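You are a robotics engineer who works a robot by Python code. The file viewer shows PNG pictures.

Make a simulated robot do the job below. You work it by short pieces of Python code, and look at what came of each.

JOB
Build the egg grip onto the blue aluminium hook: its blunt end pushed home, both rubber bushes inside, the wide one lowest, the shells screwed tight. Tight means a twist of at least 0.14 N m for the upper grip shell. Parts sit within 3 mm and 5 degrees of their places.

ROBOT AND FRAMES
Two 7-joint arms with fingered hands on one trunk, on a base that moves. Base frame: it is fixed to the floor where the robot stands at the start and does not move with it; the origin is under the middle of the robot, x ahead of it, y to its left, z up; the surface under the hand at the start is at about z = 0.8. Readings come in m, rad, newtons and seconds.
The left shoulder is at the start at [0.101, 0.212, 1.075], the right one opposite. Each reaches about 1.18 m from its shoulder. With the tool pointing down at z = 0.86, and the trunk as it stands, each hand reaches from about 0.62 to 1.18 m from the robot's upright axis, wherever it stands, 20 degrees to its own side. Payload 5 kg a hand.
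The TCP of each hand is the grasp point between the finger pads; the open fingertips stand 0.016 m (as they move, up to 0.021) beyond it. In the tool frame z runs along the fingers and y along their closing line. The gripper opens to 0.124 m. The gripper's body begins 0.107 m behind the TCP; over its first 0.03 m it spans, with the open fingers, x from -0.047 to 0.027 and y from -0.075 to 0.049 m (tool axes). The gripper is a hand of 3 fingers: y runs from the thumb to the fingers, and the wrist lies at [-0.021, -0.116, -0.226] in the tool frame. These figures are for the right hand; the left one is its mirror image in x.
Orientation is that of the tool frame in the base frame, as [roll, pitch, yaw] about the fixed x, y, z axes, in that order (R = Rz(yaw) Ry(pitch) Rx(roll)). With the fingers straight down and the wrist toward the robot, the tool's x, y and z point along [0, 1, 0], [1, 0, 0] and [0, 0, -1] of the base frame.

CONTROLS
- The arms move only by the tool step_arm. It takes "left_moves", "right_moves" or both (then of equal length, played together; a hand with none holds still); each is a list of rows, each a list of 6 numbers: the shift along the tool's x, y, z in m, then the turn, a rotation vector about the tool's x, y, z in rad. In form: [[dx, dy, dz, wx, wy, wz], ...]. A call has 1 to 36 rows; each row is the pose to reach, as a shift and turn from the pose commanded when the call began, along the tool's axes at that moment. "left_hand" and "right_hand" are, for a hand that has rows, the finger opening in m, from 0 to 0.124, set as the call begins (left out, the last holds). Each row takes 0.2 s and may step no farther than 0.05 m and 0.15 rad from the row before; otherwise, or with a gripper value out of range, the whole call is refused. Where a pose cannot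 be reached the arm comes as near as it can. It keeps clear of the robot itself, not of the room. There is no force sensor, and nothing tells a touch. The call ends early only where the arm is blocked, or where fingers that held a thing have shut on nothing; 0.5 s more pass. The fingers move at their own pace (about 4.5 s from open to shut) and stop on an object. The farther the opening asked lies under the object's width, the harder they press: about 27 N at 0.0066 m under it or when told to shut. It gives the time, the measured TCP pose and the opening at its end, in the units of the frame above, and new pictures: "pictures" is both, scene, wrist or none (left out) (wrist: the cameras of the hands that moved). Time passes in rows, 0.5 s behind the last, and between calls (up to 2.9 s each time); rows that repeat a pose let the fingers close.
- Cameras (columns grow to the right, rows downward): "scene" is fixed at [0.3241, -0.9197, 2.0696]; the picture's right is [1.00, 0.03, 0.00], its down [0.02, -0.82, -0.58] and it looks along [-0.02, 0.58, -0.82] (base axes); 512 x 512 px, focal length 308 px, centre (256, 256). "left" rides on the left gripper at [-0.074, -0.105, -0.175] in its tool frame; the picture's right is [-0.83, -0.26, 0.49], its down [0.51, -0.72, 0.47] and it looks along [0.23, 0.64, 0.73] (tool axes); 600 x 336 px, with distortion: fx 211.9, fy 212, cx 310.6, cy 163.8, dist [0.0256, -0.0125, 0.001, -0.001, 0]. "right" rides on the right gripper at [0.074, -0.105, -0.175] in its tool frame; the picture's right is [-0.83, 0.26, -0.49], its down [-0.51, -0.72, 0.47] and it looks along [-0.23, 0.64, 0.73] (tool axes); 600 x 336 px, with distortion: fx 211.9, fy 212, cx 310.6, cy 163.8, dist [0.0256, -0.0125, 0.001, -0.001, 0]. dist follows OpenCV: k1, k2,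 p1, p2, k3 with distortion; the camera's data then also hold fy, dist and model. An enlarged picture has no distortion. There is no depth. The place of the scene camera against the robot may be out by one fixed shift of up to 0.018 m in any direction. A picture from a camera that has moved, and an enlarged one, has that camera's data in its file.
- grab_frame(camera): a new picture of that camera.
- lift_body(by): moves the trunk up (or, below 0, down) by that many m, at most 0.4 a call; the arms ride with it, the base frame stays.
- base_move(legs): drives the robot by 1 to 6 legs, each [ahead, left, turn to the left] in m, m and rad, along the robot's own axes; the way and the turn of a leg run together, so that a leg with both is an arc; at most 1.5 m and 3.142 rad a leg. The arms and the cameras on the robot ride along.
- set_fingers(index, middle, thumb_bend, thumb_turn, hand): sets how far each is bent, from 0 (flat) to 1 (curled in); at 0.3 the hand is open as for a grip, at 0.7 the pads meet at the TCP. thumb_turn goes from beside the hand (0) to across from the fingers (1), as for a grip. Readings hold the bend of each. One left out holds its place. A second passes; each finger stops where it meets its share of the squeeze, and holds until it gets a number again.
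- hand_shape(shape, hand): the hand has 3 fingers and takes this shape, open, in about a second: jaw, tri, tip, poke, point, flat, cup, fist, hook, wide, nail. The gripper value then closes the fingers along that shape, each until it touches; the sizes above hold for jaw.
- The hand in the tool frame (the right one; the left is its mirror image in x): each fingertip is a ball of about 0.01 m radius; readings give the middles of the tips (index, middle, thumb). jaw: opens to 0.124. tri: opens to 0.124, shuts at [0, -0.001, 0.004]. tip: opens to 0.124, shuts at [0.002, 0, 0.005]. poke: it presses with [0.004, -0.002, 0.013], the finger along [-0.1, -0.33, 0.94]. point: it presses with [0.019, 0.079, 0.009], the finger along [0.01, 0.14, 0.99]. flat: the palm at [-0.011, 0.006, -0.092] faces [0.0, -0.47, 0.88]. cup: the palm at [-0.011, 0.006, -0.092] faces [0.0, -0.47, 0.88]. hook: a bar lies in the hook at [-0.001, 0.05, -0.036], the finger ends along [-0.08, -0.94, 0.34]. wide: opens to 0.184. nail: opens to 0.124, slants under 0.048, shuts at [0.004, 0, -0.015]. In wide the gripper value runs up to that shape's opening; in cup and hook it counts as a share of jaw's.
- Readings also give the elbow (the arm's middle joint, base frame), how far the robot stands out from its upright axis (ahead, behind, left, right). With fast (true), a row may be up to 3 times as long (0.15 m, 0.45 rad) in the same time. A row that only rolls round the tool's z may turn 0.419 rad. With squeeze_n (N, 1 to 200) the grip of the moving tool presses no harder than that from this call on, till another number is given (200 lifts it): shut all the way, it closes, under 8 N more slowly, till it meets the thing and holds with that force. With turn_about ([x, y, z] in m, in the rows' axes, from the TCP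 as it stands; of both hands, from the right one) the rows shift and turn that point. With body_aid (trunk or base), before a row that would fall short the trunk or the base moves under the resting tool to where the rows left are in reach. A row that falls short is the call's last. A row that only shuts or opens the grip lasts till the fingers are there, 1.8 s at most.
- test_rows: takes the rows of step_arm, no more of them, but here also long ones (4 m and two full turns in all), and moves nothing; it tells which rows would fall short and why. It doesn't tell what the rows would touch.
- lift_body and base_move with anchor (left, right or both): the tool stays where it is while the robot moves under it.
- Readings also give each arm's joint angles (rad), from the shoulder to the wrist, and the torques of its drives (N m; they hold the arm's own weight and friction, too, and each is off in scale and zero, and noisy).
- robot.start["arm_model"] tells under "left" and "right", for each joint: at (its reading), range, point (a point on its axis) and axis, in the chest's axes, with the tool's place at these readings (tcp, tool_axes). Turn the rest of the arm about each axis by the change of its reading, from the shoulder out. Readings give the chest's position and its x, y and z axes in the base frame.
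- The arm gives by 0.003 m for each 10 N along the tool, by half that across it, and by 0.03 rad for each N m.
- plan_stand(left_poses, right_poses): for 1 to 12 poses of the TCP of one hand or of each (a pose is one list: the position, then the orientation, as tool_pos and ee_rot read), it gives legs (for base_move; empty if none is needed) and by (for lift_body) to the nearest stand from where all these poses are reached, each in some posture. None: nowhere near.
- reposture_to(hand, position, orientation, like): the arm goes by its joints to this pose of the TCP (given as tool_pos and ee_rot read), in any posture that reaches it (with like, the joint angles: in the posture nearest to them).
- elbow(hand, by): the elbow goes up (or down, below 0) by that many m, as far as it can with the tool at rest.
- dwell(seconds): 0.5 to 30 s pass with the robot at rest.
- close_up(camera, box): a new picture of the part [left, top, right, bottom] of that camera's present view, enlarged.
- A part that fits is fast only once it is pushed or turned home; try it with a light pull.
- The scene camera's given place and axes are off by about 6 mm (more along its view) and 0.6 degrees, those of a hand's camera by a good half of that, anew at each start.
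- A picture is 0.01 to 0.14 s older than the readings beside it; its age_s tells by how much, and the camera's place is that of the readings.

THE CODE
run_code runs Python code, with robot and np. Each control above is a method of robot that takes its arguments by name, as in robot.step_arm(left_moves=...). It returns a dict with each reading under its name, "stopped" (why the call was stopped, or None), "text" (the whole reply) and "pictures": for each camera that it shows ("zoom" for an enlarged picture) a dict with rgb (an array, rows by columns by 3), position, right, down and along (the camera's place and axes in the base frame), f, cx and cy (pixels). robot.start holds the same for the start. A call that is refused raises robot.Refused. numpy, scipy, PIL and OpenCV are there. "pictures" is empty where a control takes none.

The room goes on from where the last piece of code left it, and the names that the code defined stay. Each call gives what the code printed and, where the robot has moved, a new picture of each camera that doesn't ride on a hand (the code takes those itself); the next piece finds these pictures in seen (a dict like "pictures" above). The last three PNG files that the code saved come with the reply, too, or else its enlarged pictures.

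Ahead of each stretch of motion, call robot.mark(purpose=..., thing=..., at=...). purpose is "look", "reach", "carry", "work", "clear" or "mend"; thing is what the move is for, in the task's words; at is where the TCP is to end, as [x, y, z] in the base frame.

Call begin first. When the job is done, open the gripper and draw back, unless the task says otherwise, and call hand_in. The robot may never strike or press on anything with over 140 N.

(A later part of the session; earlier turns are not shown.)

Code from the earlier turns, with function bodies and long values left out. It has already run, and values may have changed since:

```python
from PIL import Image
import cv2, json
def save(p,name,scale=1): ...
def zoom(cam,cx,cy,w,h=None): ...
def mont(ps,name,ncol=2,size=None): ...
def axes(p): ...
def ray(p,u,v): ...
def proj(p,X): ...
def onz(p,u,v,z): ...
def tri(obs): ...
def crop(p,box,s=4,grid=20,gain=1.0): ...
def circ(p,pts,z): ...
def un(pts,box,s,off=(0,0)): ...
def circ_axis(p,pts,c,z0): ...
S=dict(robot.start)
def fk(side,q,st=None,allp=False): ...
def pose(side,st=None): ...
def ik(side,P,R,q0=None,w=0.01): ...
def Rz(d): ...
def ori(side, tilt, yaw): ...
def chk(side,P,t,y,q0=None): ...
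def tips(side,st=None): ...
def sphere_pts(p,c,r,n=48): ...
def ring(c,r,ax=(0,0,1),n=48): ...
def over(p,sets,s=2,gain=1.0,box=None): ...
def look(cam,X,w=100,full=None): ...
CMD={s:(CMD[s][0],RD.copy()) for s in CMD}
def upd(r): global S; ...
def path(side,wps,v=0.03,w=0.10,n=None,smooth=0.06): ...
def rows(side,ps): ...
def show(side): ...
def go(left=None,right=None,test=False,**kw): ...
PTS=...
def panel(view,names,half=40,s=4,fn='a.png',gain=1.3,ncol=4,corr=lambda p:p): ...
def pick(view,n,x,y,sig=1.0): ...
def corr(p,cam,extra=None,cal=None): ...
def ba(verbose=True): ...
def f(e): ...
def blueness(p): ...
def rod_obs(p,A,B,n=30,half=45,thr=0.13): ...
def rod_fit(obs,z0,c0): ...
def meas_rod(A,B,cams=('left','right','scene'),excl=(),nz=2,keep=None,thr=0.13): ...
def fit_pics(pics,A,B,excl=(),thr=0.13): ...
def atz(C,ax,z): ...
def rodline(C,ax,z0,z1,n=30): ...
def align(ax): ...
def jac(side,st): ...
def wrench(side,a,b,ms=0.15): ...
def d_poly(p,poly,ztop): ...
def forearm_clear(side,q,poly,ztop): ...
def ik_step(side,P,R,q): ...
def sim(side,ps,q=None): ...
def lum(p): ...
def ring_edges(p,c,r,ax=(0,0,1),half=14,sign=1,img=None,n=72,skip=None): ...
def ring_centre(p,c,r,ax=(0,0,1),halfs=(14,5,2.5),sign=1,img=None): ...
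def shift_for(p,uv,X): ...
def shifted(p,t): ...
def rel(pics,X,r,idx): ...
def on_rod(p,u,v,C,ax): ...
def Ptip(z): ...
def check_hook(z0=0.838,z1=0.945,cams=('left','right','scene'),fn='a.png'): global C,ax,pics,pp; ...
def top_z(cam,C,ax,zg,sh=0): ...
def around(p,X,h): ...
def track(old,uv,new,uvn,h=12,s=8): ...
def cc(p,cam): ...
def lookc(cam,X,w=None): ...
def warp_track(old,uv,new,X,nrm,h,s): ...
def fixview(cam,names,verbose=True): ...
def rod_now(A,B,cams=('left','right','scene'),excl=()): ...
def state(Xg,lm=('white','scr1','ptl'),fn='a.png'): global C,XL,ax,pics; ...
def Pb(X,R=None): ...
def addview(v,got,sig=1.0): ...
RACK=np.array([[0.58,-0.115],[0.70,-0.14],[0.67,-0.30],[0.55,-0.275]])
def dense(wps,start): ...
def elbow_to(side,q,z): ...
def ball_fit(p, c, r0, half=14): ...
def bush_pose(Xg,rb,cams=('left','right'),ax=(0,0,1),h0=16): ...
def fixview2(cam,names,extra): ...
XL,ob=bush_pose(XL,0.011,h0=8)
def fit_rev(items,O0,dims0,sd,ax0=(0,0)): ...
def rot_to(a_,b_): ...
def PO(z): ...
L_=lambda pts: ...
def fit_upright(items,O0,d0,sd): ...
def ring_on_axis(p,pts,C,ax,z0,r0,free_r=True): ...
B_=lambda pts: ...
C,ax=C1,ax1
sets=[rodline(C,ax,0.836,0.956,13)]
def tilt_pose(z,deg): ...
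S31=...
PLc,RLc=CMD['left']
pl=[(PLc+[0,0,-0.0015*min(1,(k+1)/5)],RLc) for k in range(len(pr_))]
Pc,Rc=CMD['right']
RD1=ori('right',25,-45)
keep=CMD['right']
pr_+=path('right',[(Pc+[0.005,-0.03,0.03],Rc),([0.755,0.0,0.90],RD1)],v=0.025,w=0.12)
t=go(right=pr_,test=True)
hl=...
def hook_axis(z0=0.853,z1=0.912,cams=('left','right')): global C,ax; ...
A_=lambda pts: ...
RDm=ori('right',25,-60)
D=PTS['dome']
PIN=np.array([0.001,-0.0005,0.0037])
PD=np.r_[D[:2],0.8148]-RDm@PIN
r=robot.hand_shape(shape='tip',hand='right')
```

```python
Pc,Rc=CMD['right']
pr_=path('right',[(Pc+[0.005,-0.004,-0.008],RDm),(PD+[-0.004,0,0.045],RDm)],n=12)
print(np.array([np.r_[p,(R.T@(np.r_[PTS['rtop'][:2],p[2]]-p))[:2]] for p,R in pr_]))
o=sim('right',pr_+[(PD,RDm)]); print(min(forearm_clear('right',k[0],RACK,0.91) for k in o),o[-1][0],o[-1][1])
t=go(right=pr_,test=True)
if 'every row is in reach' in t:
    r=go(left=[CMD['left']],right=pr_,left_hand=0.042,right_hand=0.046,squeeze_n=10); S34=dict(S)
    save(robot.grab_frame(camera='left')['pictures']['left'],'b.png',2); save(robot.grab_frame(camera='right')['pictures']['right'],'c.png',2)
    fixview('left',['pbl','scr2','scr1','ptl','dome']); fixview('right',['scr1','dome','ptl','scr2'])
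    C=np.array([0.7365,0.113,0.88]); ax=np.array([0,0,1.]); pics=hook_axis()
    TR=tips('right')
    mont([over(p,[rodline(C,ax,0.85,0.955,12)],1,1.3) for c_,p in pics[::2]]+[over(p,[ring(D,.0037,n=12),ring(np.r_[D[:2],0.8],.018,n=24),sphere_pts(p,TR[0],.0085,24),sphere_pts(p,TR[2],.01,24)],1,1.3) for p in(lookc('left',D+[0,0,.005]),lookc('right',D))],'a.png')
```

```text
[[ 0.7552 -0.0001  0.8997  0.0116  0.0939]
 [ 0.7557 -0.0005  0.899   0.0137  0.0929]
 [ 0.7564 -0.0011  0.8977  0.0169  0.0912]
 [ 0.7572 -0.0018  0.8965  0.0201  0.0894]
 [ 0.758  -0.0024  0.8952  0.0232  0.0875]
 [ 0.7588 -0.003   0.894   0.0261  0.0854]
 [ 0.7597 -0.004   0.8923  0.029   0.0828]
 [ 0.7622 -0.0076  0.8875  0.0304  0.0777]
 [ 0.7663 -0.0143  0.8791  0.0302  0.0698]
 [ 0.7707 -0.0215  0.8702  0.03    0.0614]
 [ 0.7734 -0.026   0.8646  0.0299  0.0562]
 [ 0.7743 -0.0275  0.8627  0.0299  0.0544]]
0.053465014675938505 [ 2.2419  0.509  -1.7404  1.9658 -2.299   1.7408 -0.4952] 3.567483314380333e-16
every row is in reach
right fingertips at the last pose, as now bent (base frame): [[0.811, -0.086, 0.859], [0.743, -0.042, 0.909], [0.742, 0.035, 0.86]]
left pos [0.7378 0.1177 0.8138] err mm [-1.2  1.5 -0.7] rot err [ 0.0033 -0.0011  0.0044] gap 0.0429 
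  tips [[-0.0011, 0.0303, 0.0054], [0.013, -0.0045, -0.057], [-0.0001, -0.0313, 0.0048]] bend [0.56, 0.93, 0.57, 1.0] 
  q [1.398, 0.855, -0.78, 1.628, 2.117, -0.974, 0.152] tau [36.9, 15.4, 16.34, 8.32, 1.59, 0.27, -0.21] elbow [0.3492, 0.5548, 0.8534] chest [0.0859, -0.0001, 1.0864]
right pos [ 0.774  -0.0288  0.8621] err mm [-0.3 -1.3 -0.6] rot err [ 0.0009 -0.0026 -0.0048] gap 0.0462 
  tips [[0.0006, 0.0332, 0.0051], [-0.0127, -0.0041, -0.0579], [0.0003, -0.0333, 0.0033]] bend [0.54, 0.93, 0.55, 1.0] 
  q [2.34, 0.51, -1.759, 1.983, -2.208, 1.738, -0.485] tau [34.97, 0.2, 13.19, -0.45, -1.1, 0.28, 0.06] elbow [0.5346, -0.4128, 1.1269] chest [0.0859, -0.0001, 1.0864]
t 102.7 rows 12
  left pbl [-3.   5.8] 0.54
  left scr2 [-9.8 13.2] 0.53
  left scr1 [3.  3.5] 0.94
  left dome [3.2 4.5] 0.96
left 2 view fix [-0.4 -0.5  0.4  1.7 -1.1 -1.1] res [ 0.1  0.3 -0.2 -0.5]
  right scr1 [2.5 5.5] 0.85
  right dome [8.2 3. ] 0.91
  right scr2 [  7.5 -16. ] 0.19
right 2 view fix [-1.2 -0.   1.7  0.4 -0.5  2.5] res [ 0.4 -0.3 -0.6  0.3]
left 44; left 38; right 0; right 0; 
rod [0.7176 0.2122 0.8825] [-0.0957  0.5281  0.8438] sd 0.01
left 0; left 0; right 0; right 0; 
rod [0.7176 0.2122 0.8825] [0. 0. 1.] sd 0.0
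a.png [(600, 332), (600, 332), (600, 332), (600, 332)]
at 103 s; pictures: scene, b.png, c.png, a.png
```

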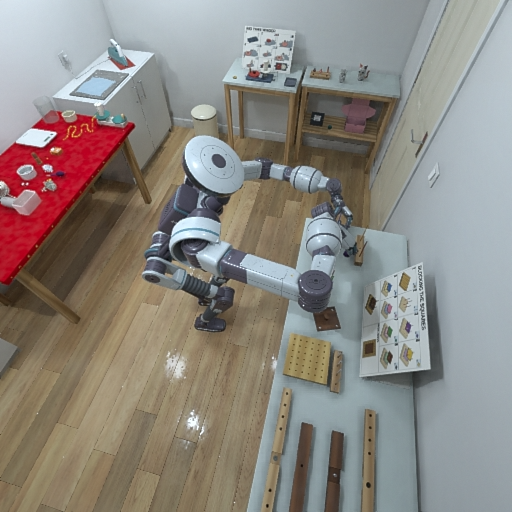

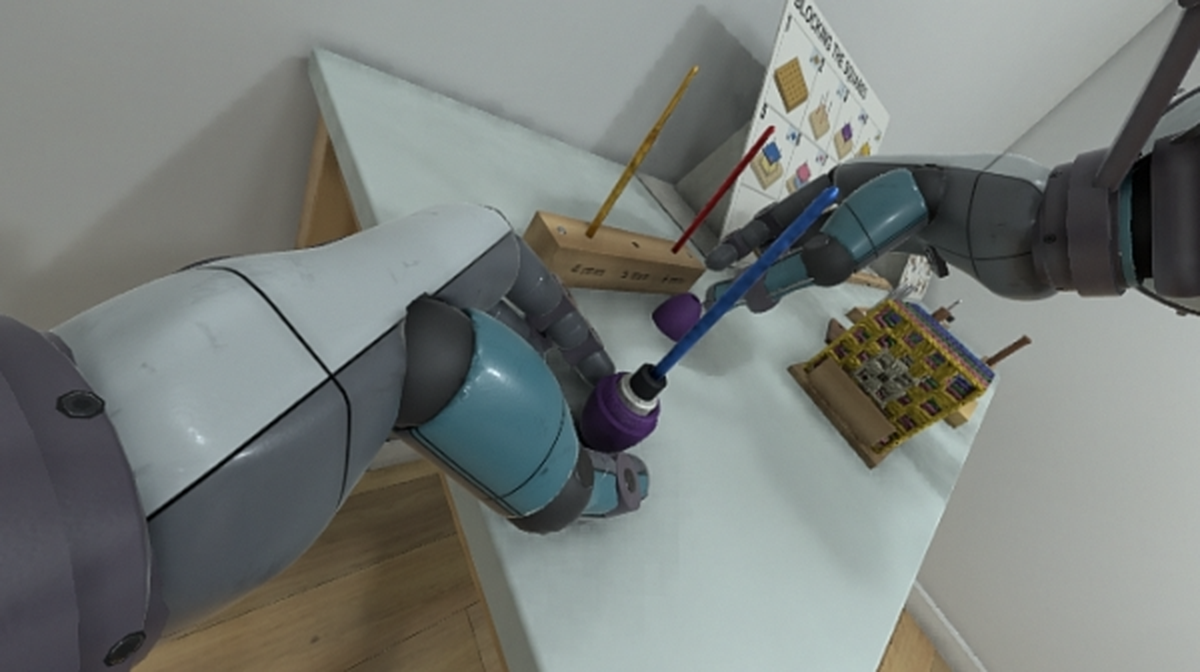

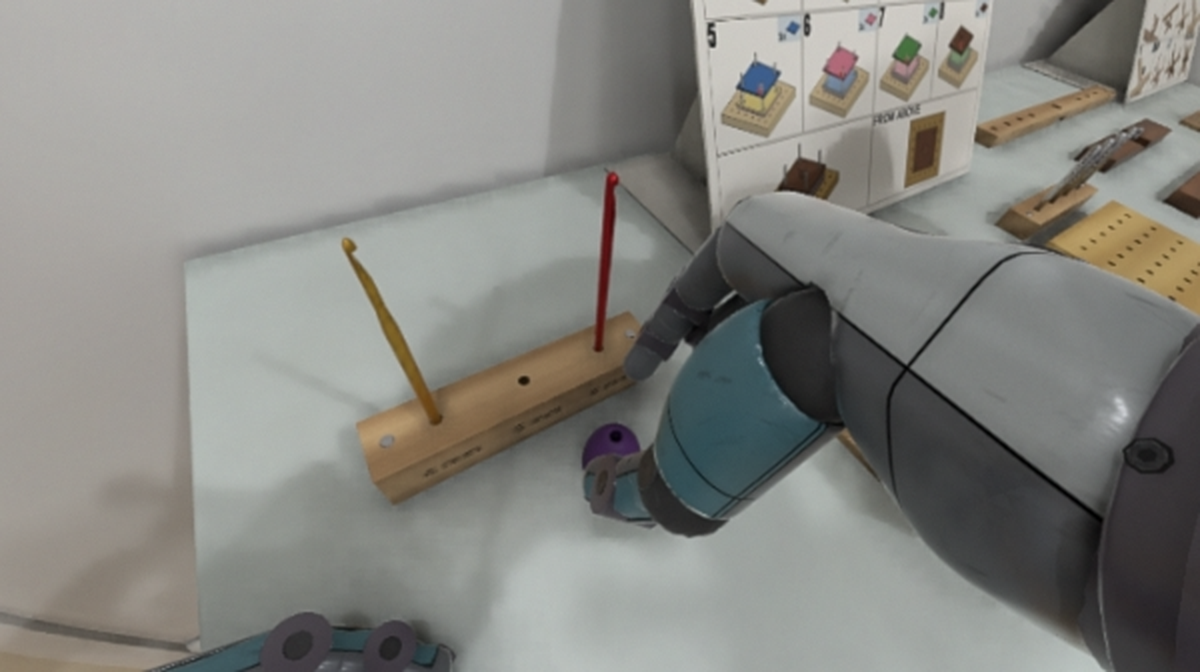

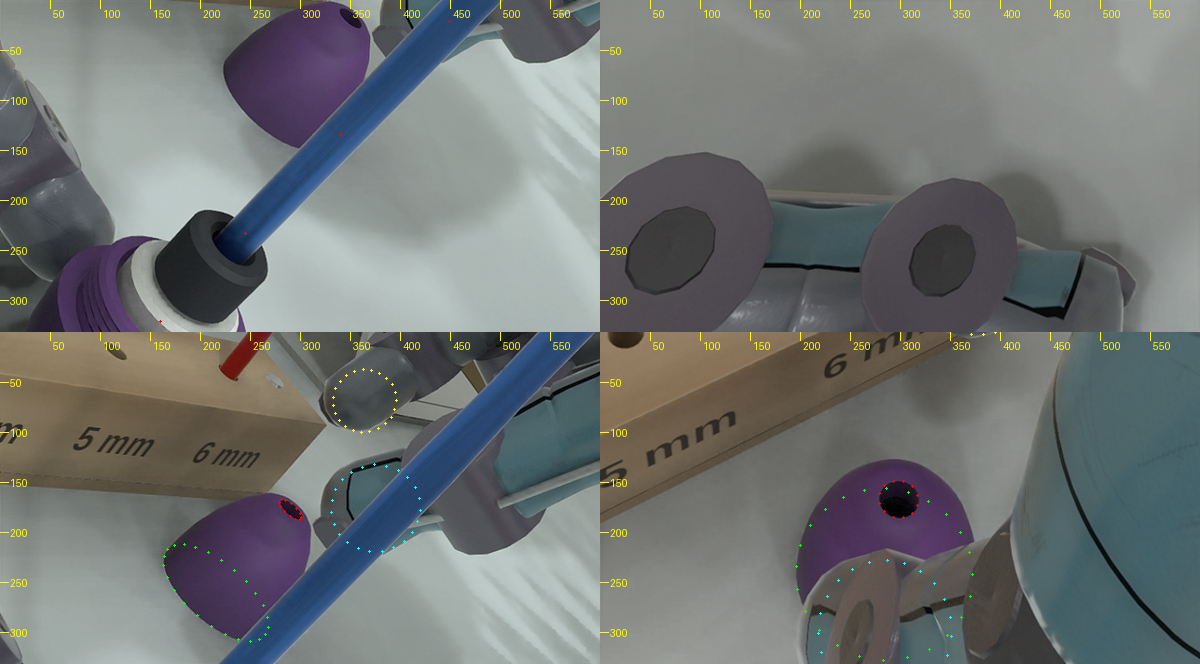

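```python
def in_tool(X,r_,z,h0=14):
    p=corr(look('right',X),'right'); P,R=pose('right'); uv,dr,e=ring_centre(p,X,r_,halfs=(h0,4,2)); return R.T@(onz(p,*uv,z)-P),onz(p,*uv,z)-P
dt,dw=in_tool(D,0.0037,D[2]); Pc,Rc=CMD['right']; Pm,_=pose('right')
PD2=np.r_[(Pc+dw)[:2],0.8146]-RDm@np.array([0.0003,-0.0005,0.0038]); print(PD,PD2)
r=go(right=path('right',[(PD2,RDm)],n=5)); S35=dict(S); print(wrench('right',S34,S35))
dt,dw=in_tool(D,0.0037,D[2]); P,R=pose('right'); TR=tips('right'); off=Rz(60)@(P+dw-(TR[0]+TR[2])/2); print('dome - pinch (along, across, up)',off*1000,TR)
mont([lookc('left',D),lookc('right',D-[0,0,.01],120)],'a.png')
```

```text
[ 0.7783 -0.0275  0.8177] [ 0.7777 -0.0266  0.8179]
right pos [ 0.7772 -0.0265  0.8188] err mm [-0.5  0.1  0.9] rot err [ 0.0019 -0.0043 -0.0049] gap 0.0462 
  tips [[0.0006, 0.0332, 0.0051], [-0.0127, -0.0041, -0.0579], [0.0003, -0.0333, 0.0033]] bend [0.54, 0.93, 0.55, 1.0] 
  q [2.286, 0.499, -1.794, 1.967, -2.269, 1.71, -0.457] tau [36.05, 0.79, 12.59, 0.24, -0.93, 0.3, -0.09] elbow [0.5378, -0.4095, 1.098] chest [0.0858, -0.0002, 1.0865]
t 104.2 rows 5
(array([ 1.25,  0.49, -0.66, -0.02, -0.03, -0.12]), array([0.74, 0.59, 0.73, 0.12, 0.13, 0.11]))
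dome - pinch (along, across, up) [ 0.6354 -1.4988 17.4747] [[ 0.796  -0.054   0.8145]
 [ 0.7437 -0.0409  0.8657]
 [ 0.7621  0.0033  0.8159]]
a.png [(600, 332), (600, 332)]
at 104 s; pictures: scene, a.png
```

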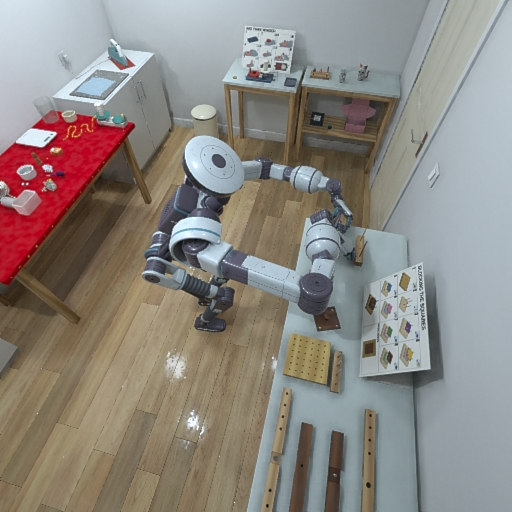

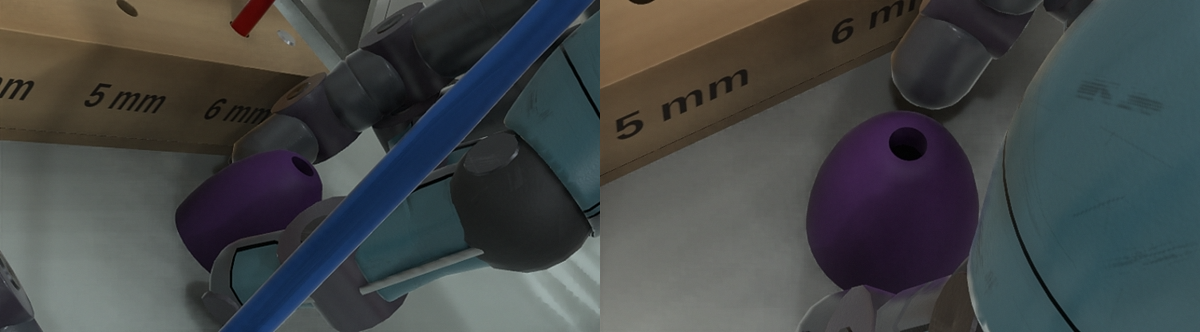

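```python
Pg=PD2+Rz(-60)@np.array([0.0005,-0.0017,0])+[0,0,-0.0015]
r=go(right=[(Pg,RDm)]*4,right_hand=0.0,squeeze_n=5); S36=dict(S); print(wrench('right',S35,S36))
dt0,_=in_tool(D,0.0037,D[2]); a0=lookc('right',D-[0,0,.01],120)
robot.mark(purpose='carry',thing='upper grip shell',at=[0.737,0.113,0.98])
r=go(right=[(Pg+[0,0,z],RDm) for z in(.004,.010,.016)]); S37=dict(S)
dt,_=in_tool(D+[0,0,.016],0.0037,D[2]+0.016); print(dt0,dt)
mont([a0,lookc('right',D+[0,0,.006],120),lookc('left',D)],'a.png')
```

```text
right pos [ 0.7766 -0.028   0.8172] err mm [ 0.2 -0.2  0.8] rot err [ 0.0036 -0.0033 -0.0059] gap 0.0293 
  tips [[0.0018, 0.0234, 0.0048], [-0.0126, -0.0041, -0.0604], [0.0009, -0.0262, 0.0032]] bend [0.61, 0.94, 0.6, 1.0] 
  q [2.286, 0.503, -1.794, 1.97, -2.271, 1.709, -0.457] tau [33.94, -0.24, 11.89, 0.66, -0.94, 0.61, 0.07] elbow [0.5357, -0.4117, 1.0979] chest [0.0858, -0.0001, 1.0864]
t 105.5 rows 4
(array([0.66, 0.23, 1.26, 0.1 , 0.25, 0.14]), array([0.74, 0.59, 0.73, 0.12, 0.13, 0.11]))
right pos [ 0.7776 -0.0296  0.8326] err mm [ 1.2 -1.8  0.2] rot err [ 0.0009 -0.0026 -0.0048] gap 0.0286 
  tips [[0.0018, 0.0234, 0.0048], [-0.0131, -0.0037, -0.0646], [-0.0011, -0.026, 0.0026]] bend [0.6, 0.97, 0.6, 1.0] 
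  q [2.302, 0.504, -1.78, 1.972, -2.25, 1.719, -0.471] tau [35.34, -0.8, 14.08, -0.44, -1.0, 0.41, 0.09] elbow [0.5347, -0.4107, 1.1075] chest [0.0859, -0.0002, 1.0864]
t 106.5 rows 3
[ 0.0099 -0.0011 -0.0124] [ 0.0107 -0.0031 -0.0127]
a.png [(600, 332), (600, 332), (600, 332)]
at 107 s; pictures: scene, a.png
```

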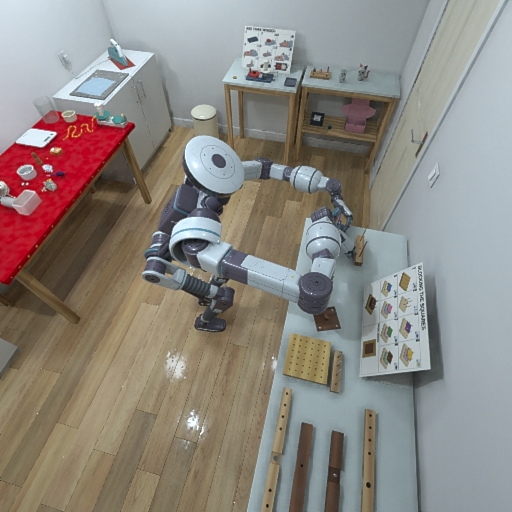

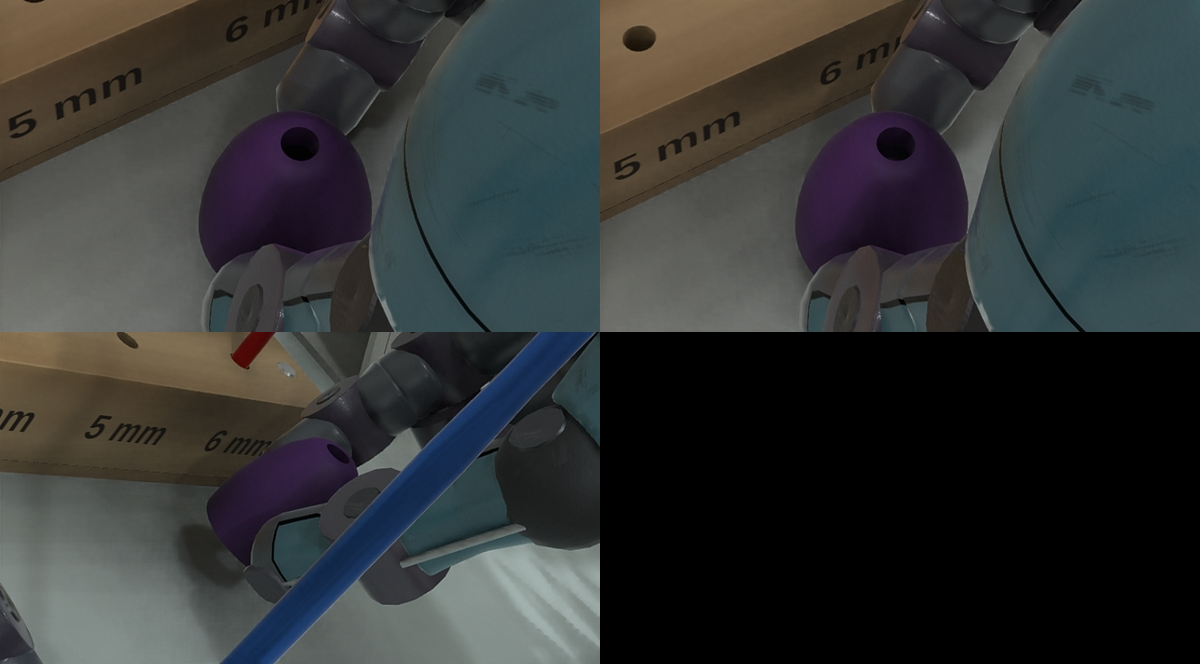

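```python
Xg=np.array([0.7365,0.113,0.826]); hl=lookc('left',Xg+[0,0,.008])
obs=rod_obs(lookc('left',Xg+[0,0,.045]),Xg+[0,0,.028],Xg+[0,0,.07],30,55)
uv,dr,e=ring_centre(hl,Xg+[0,0,0.0233],0.0075,halfs=(14,5,2)); Xs=onz(hl,*uv,0.8493); print('shell axis',Xs,dr,e)
PLm,RLm=pose('left'); sl=RLm.T@(np.r_[Xs[:2],0.8135]-PLm); print('shell in left tool',sl)
Pc,Rc=CMD['right']; RS=ori('right',25,50)
bt=np.array([0.0003,-0.002,0.0038])+Rc.T@np.array([0,0,-0.0137])   # middle of the dome's rim in the tool frame
Pov=np.r_[Xs[:2],0.964]-RS@bt
pr_=path('right',[(Pc+[-0.012,0.004,0.045],ori('right',25,-55)),([0.748,0.03,0.985],ori('right',25,10)),(Pov+[0,0,0.003],RS)],v=0.03,w=0.13,smooth=0.05)
print(np.array([np.r_[p+R@bt,np.degrees(np.arctan2(R[1,1],R[0,1]))] for p,R in pr_]))
o=sim('right',pr_); print(len(pr_),min(forearm_clear('right',k[0],RACK,0.91) for k in o),o[-1][0],o[-1][1])
go(right=pr_,test=True)
Image.fromarray(over(hl,[ring(Xs,.0075,n=20),ring(np.r_[Xs[:2],0.826],.018,n=30)],2,1.5)).save('a.png')
```

```text
shell axis [0.7356 0.1139 0.8493] 1.0874154287613615 0.25440321727850146
shell in left tool [-0.0015 -0.0001  0.004 ]
[[  0.7762  -0.0249   0.8185 -59.6442]
 [  0.7737  -0.0239   0.8278 -58.5769]
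 [  0.7699  -0.0222   0.8424 -56.798 ]
 [  0.7656  -0.019    0.8595 -53.3926]
 [  0.7624  -0.0139   0.8741 -46.4557]
 [  0.7602  -0.0083   0.886  -39.5188]
 [  0.7581  -0.0026   0.8975 -32.5819]
 [  0.756    0.003    0.909  -25.645 ]
 [  0.754    0.0086   0.9205 -18.7082]
 [  0.7519   0.0142   0.9319 -11.7713]
 [  0.7499   0.0198   0.9434  -4.8344]
 [  0.7479   0.0256   0.9545   2.1025]
 [  0.746    0.0331   0.9632   9.0394]
 [  0.7441   0.0444   0.9671  15.9762]
 [  0.7423   0.0582   0.9676  22.9131]
 [  0.7405   0.0725   0.9675  29.85  ]
 [  0.7388   0.0867   0.9673  36.7869]
 [  0.7374   0.0986   0.9672  42.5676]
 [  0.7364   0.1071   0.9671  46.6967]
 [  0.7358   0.1122   0.967   49.1742]
 [  0.7356   0.1139   0.967   50.    ]]
21 0.07406013969338049 [ 2.314   0.5383 -1.4919  1.6478 -1.2502  0.9626 -2.8043] 5.842076328566652e-16
every row is in reach
right fingertips at the last pose, as now bent (base frame): [[0.751, 0.134, 0.98], [0.767, 0.086, 1.036], [0.722, 0.095, 0.981]]
at 107 s; pictures: scene, a.png
```

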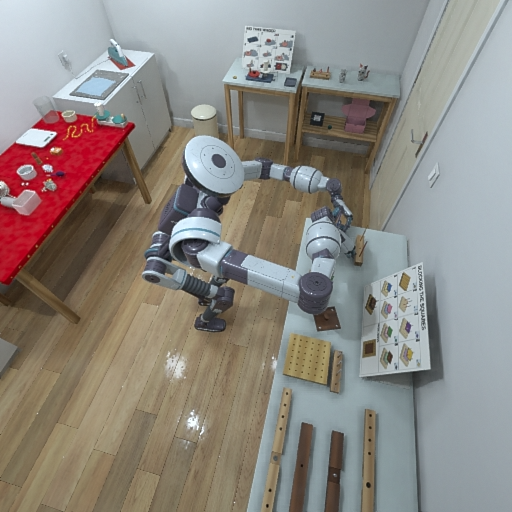

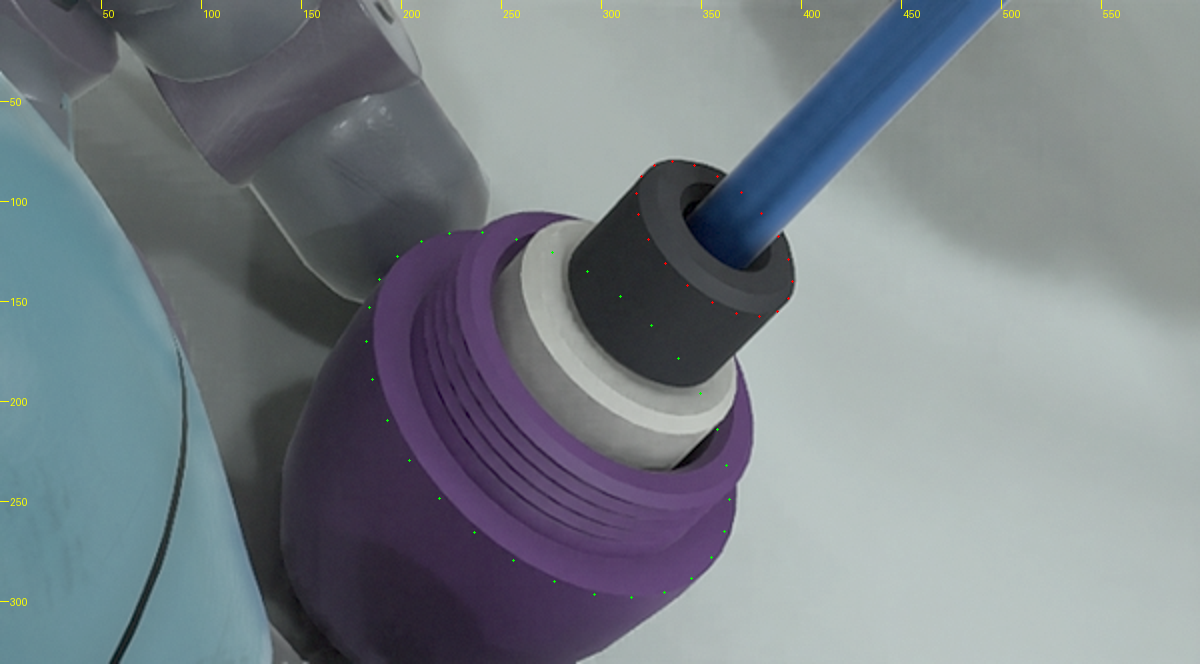

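```python
PLc,RLc=CMD['left']; PL2=PLc+[-0.0005,-0.001,0]
r=go(left=[(PL2,RLc)],right=pr_,left_hand=0.0,squeeze_n=6,pictures='wrist'); S38=dict(S)
save(r['pictures']['left'],'b.png',2); save(r['pictures']['right'],'c.png',2)
fixview('left',['pbl','scr2','scr1','ptl']); fixview('right',['scr1','ptl','scr2'])
P,R=pose('right'); Xu=P+R@bt
C=np.array([0.7358,0.1128,0.88]); ax=np.array([0,0,1.])
a=lookc('left',Xu+[0,0,.008],140); b=lookc('right',Xu+[0,0,.02]); hr=lookc('right',atz(C,ax,0.85)); hl=lookc('left',atz(C,ax,0.86)); sc=lookc('scene',Xu)
mont([over(p,[rodline(C,ax,0.85,0.955,12)],1,1.4) for p in(a,b,hl,hr,sc)],'a.png')
```

```text
left pos [0.737  0.1158 0.814 ] err mm [-1.5  0.6 -0.5] rot err [ 0.0033 -0.0011  0.0044] gap 0.0275 
  tips [[-0.0023, 0.0249, 0.0051], [0.0122, -0.0019, -0.0698], [-0.0003, -0.0233, 0.0042]] bend [0.59, 1.0, 0.62, 1.0] 
  q [1.395, 0.853, -0.782, 1.63, 2.115, -0.972, 0.152] tau [37.39, 15.78, 16.31, 9.39, 1.57, 0.34, -0.13] elbow [0.3476, 0.558, 0.8527] chest [0.0854, 0.0002, 1.0889]
right pos [0.7401 0.1141 0.9855] err mm [ 1.8 -0.2  1.5] rot err [-0.0003 -0.0041 -0.0026] gap 0.028 
  tips [[0.0018, 0.0234, 0.0048], [-0.0121, -0.0048, -0.0659], [0.0006, -0.0258, 0.0044]] bend [0.6, 0.98, 0.61, 1.0] 
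  q [2.307, 0.536, -1.487, 1.644, -1.26, 0.963, -2.803] tau [37.73, -1.07, 14.5, -0.03, 0.7, -1.15, 0.16] elbow [0.527, -0.425, 1.119] chest [0.0854, 0.0002, 1.0889]
t 111.2 rows 21
  left pbl [ 2.5 -5.5] 0.98
  left scr2 [ 3.8 -5.5] 0.83
  left scr1 [ 1.8 -7.2] 0.98
left 3 view fix [-0.2  0.7  0.7 -2.6 -1.4 -0.2] res [ 0.3  0.3 -0.9 -0.3  0.4  0.2]
  right scr1 [ 9.  -1.2] 0.86
right 1 view fix [-1.   0.2  0.2 -0.4 -3.   1.2] res [-0.2  0.1]
a.png [(600, 332), (600, 332), (600, 332), (600, 332), (512, 512)]
at 111 s; pictures: scene, b.png, c.png, a.png
```

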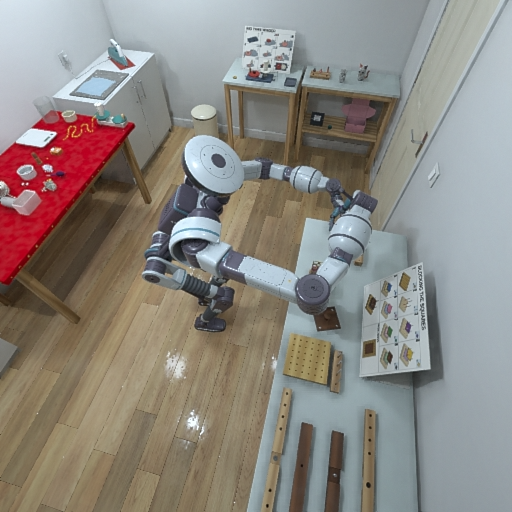

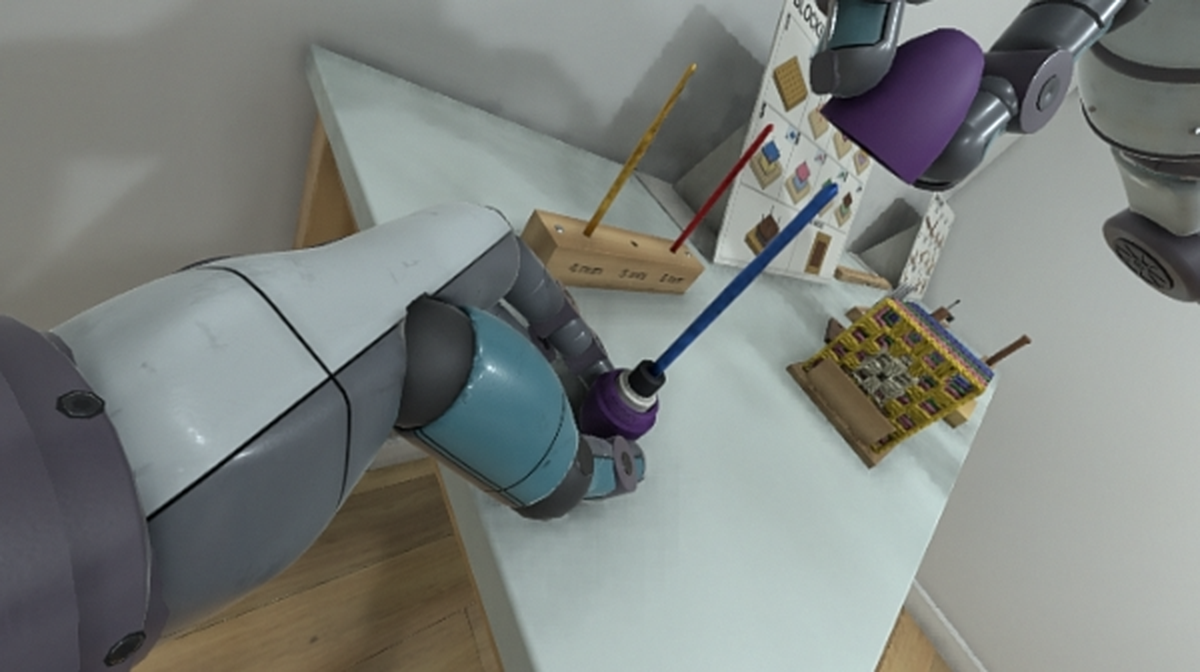

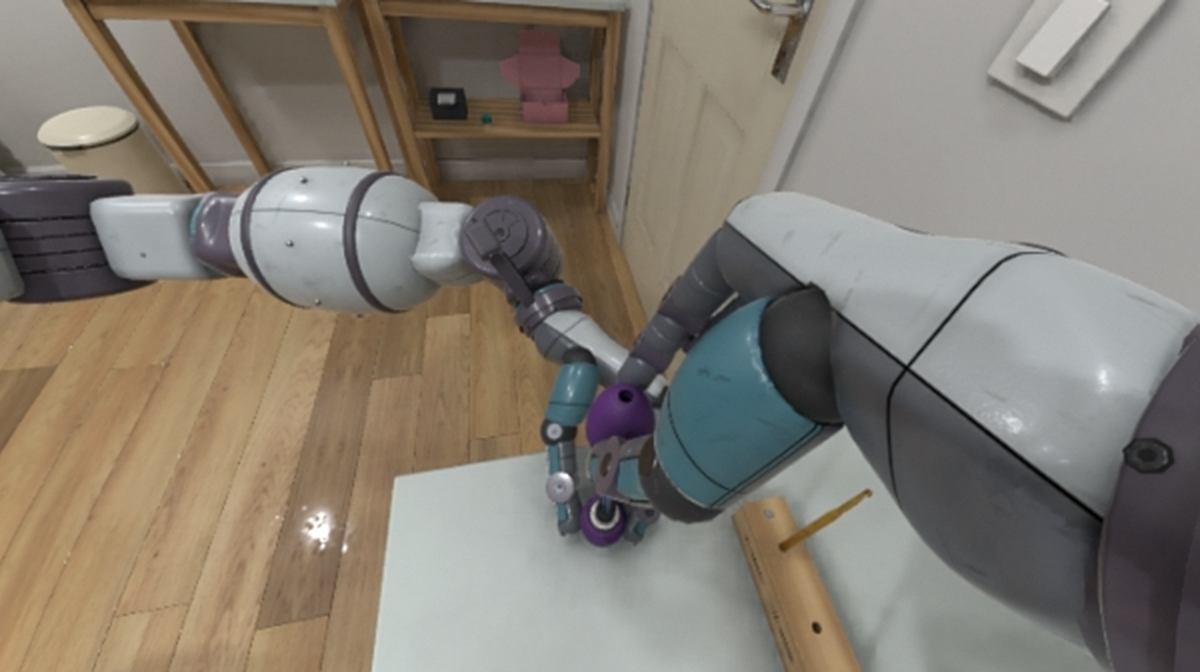

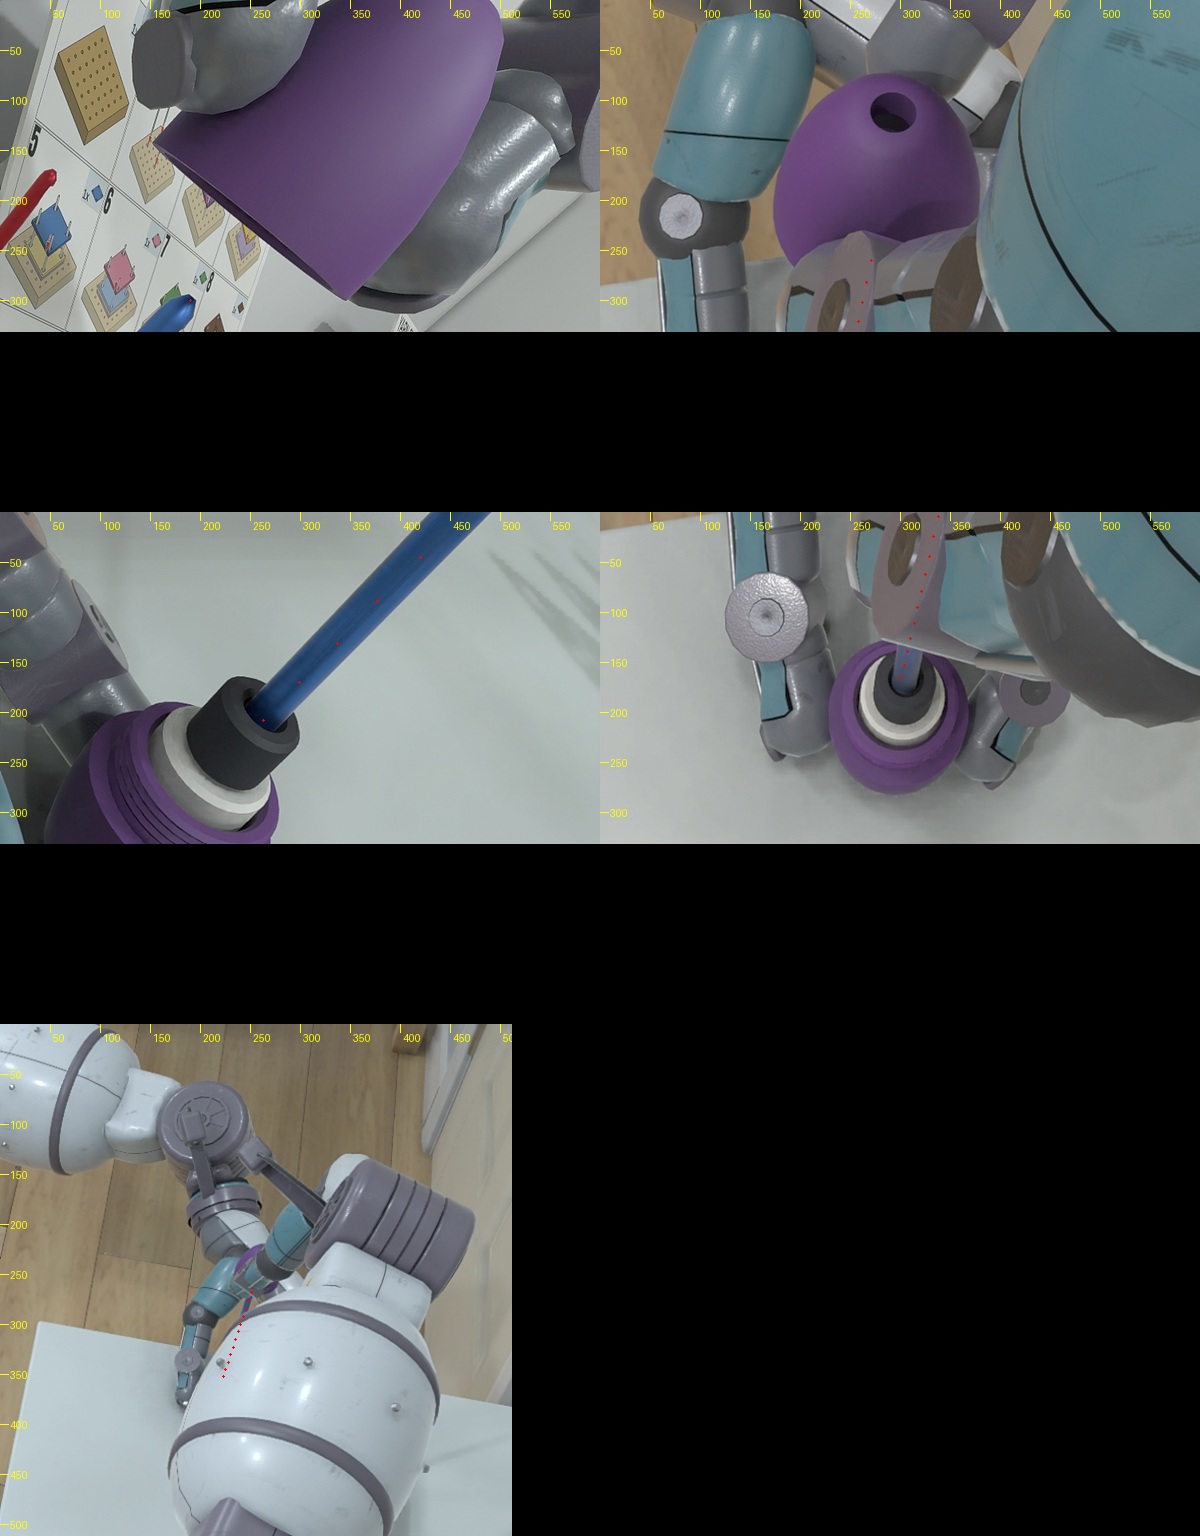

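```python
def purple(p):
    a_=np.asarray(p['rgb']).astype(float); return cv2.GaussianBlur((np.minimum(a_[...,0],a_[...,2])-a_[...,1])/(a_.sum(2)+25),(0,0),0.7)
a=lookc('left',Xu+[0,0,.013],170)
Image.fromarray(crop(a,(140,20,470,320),3,20,1.6)).save('a.png')
mont([crop(b,(160,60,400,280),3,20,1.3),over(sc,[rodline(C,ax,0.90,0.955,12)],8,1.3,(215,215,295,305))],'b.png')
mont([over(hr,[rodline(C,ax,0.85,0.955,12),ring(atz(C,ax,0.826),.018,n=24),ring(atz(C,ax,0.8368),.0105,n=20)],4,1.3,(215,115,385,295)),over(lookc('left',atz(C,ax,0.835)),[rodline(C,ax,0.85,0.955,12),ring(atz(C,ax,0.826),.018,n=24),ring(atz(C,ax,0.8368),.0105,n=20)],3,1.6,(170,50,410,300))],'c.png')
```

```text
b.png [(720, 660), (640, 720)]
c.png [(680, 720), (720, 750)]
at 111 s; pictures: a.png, b.png, c.png
```

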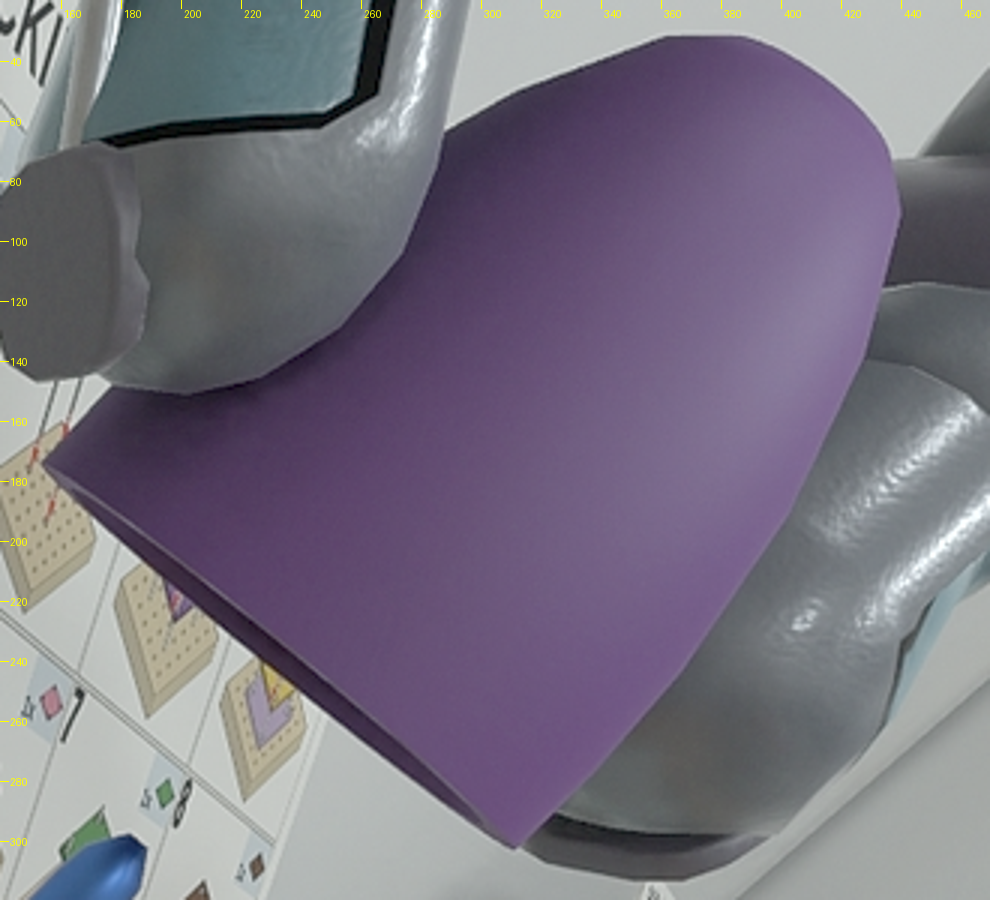

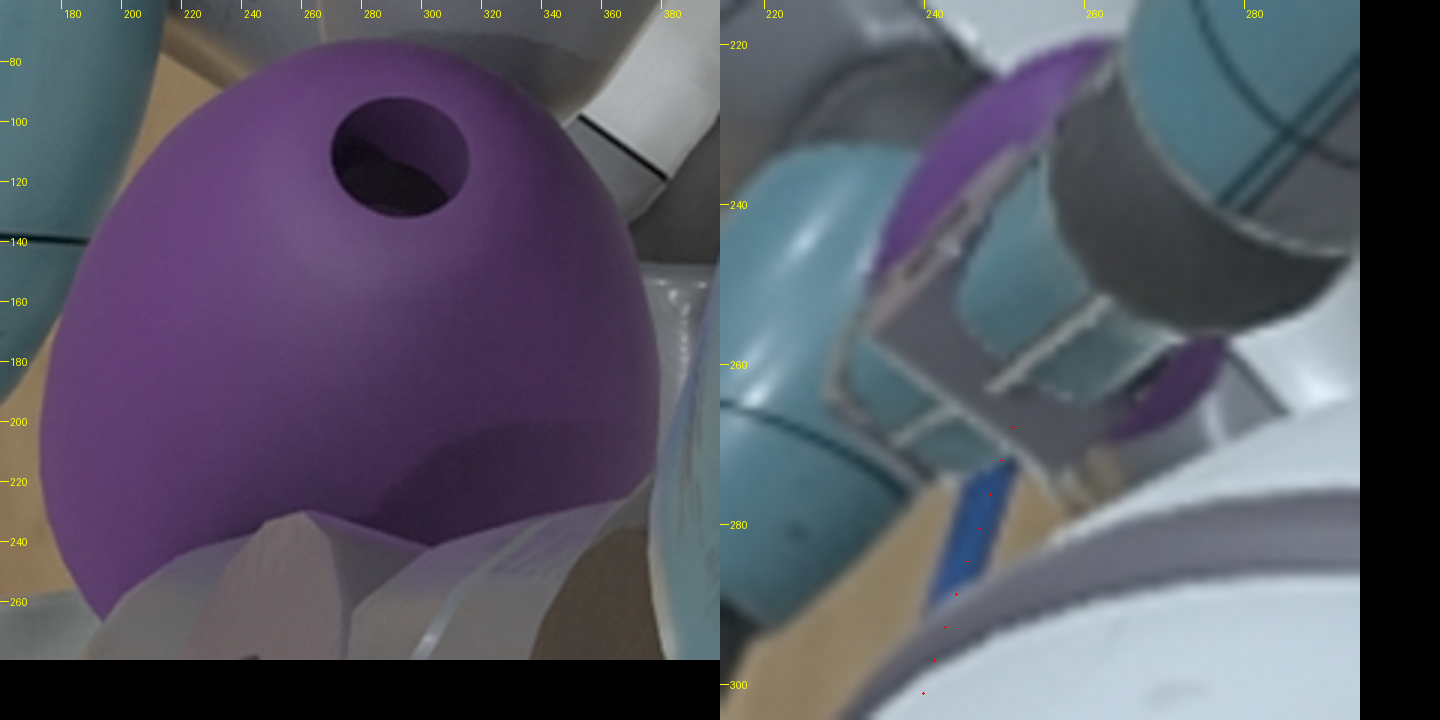

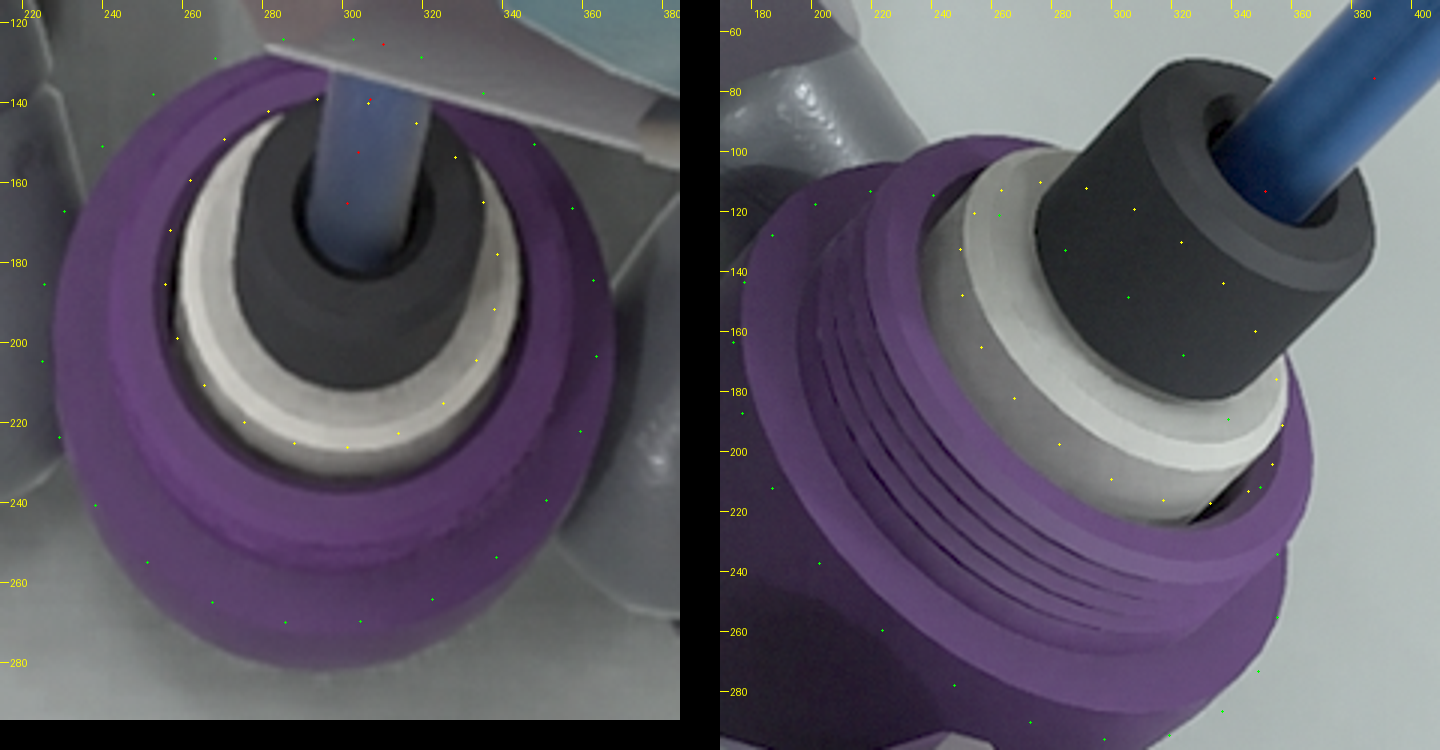

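```python
SCp=lambda pts:un(pts,(215,215),8,(720,0)); Hp=lambda pts:un(pts,(215,115),4); A_=lambda pts:un(pts,(140,20),3); B_=lambda pts:un(pts,(160,60),3)
obs=[]
for z in(0.865,0.90): obs+=[k for k in rod_obs(lookc('left',atz(C,ax,z)),atz(C,ax,0.855),atz(C,ax,0.912),12,55) if 0.0043<k[2]<0.0063]
obs+=[ray(sc,*q)+(0,0) for q in SCp([(984,490),(968,540),(957,575)])]*4+[ray(hr,*q)+(0,0) for q in Hp([(379,100),(367,170)])]*4
x,sd=rod_fit(obs,0.88,C); C=np.array([x[0],x[1],0.88]); ax=np.array([x[2],x[3],1]); ax/=np.linalg.norm(ax); print(C,ax,sd,top_z('left',C,ax,0.955))
HS=np.array([0,.004,.008,.012,.016,.02,.024,.027,.0295,.0315,.0327])
prof=lambda d:(HS*d[1]/0.0335,d[0]*np.sqrt(1-(HS/0.0335)**2))
items=[(a,'c',A_([(43,462),(150,530),(300,650),(440,775),(515,848),(230,637),(350,735)]),lambda d:(0,d[0])),
 (a,'o',A_([(100,398),(470,118),(600,62),(710,37),(830,85),(895,185),(875,310),(820,450),(740,585),(650,705),(570,795)]),prof),
 (b,'o',B_([(70,565),(40,450),(70,290),(160,150),(260,68),(380,40),(510,85),(600,180),(648,310),(658,420)]),prof),
 (sc,'o',SCp([(885,220),(950,120),(1040,57),(1200,390),(1150,432)]),prof),
 (b,'p',B_([(400,157)]),lambda d:(d[1]*0.0327/0.0335,0))]
O,ab,dm=fit_rev(items,Xu,np.array([0.018,0.0335]),np.array([.0001,.0004]))
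Ht=O+ab*0.0327; print('rim - hook',(O-atz(C,ax,O[2]))*1000,'hole - hook',(Ht-atz(C,ax,Ht[2]))*1000); TR=tips('right'); print('pad heights on dome',(TR-O)@ab)
```

```text
[0.7362 0.1129 0.88  ] [-0.0094  0.0228  0.9997] 0.01888167400456301 0.9568
O [0.737  0.1171 0.9675] axis [-0.0095  0.0005  1.    ] dims [17.8933 33.7816] rms mm 0.195
rim - hook [1.6643 2.1524 0.    ] hole - hook [1.6625 1.423  0.    ]
pad heights on dome [0.0143 0.0724 0.0143]
at 111 s; pictures: 786_zoom.png, 788_zoom.png, 790_zoom.png
```

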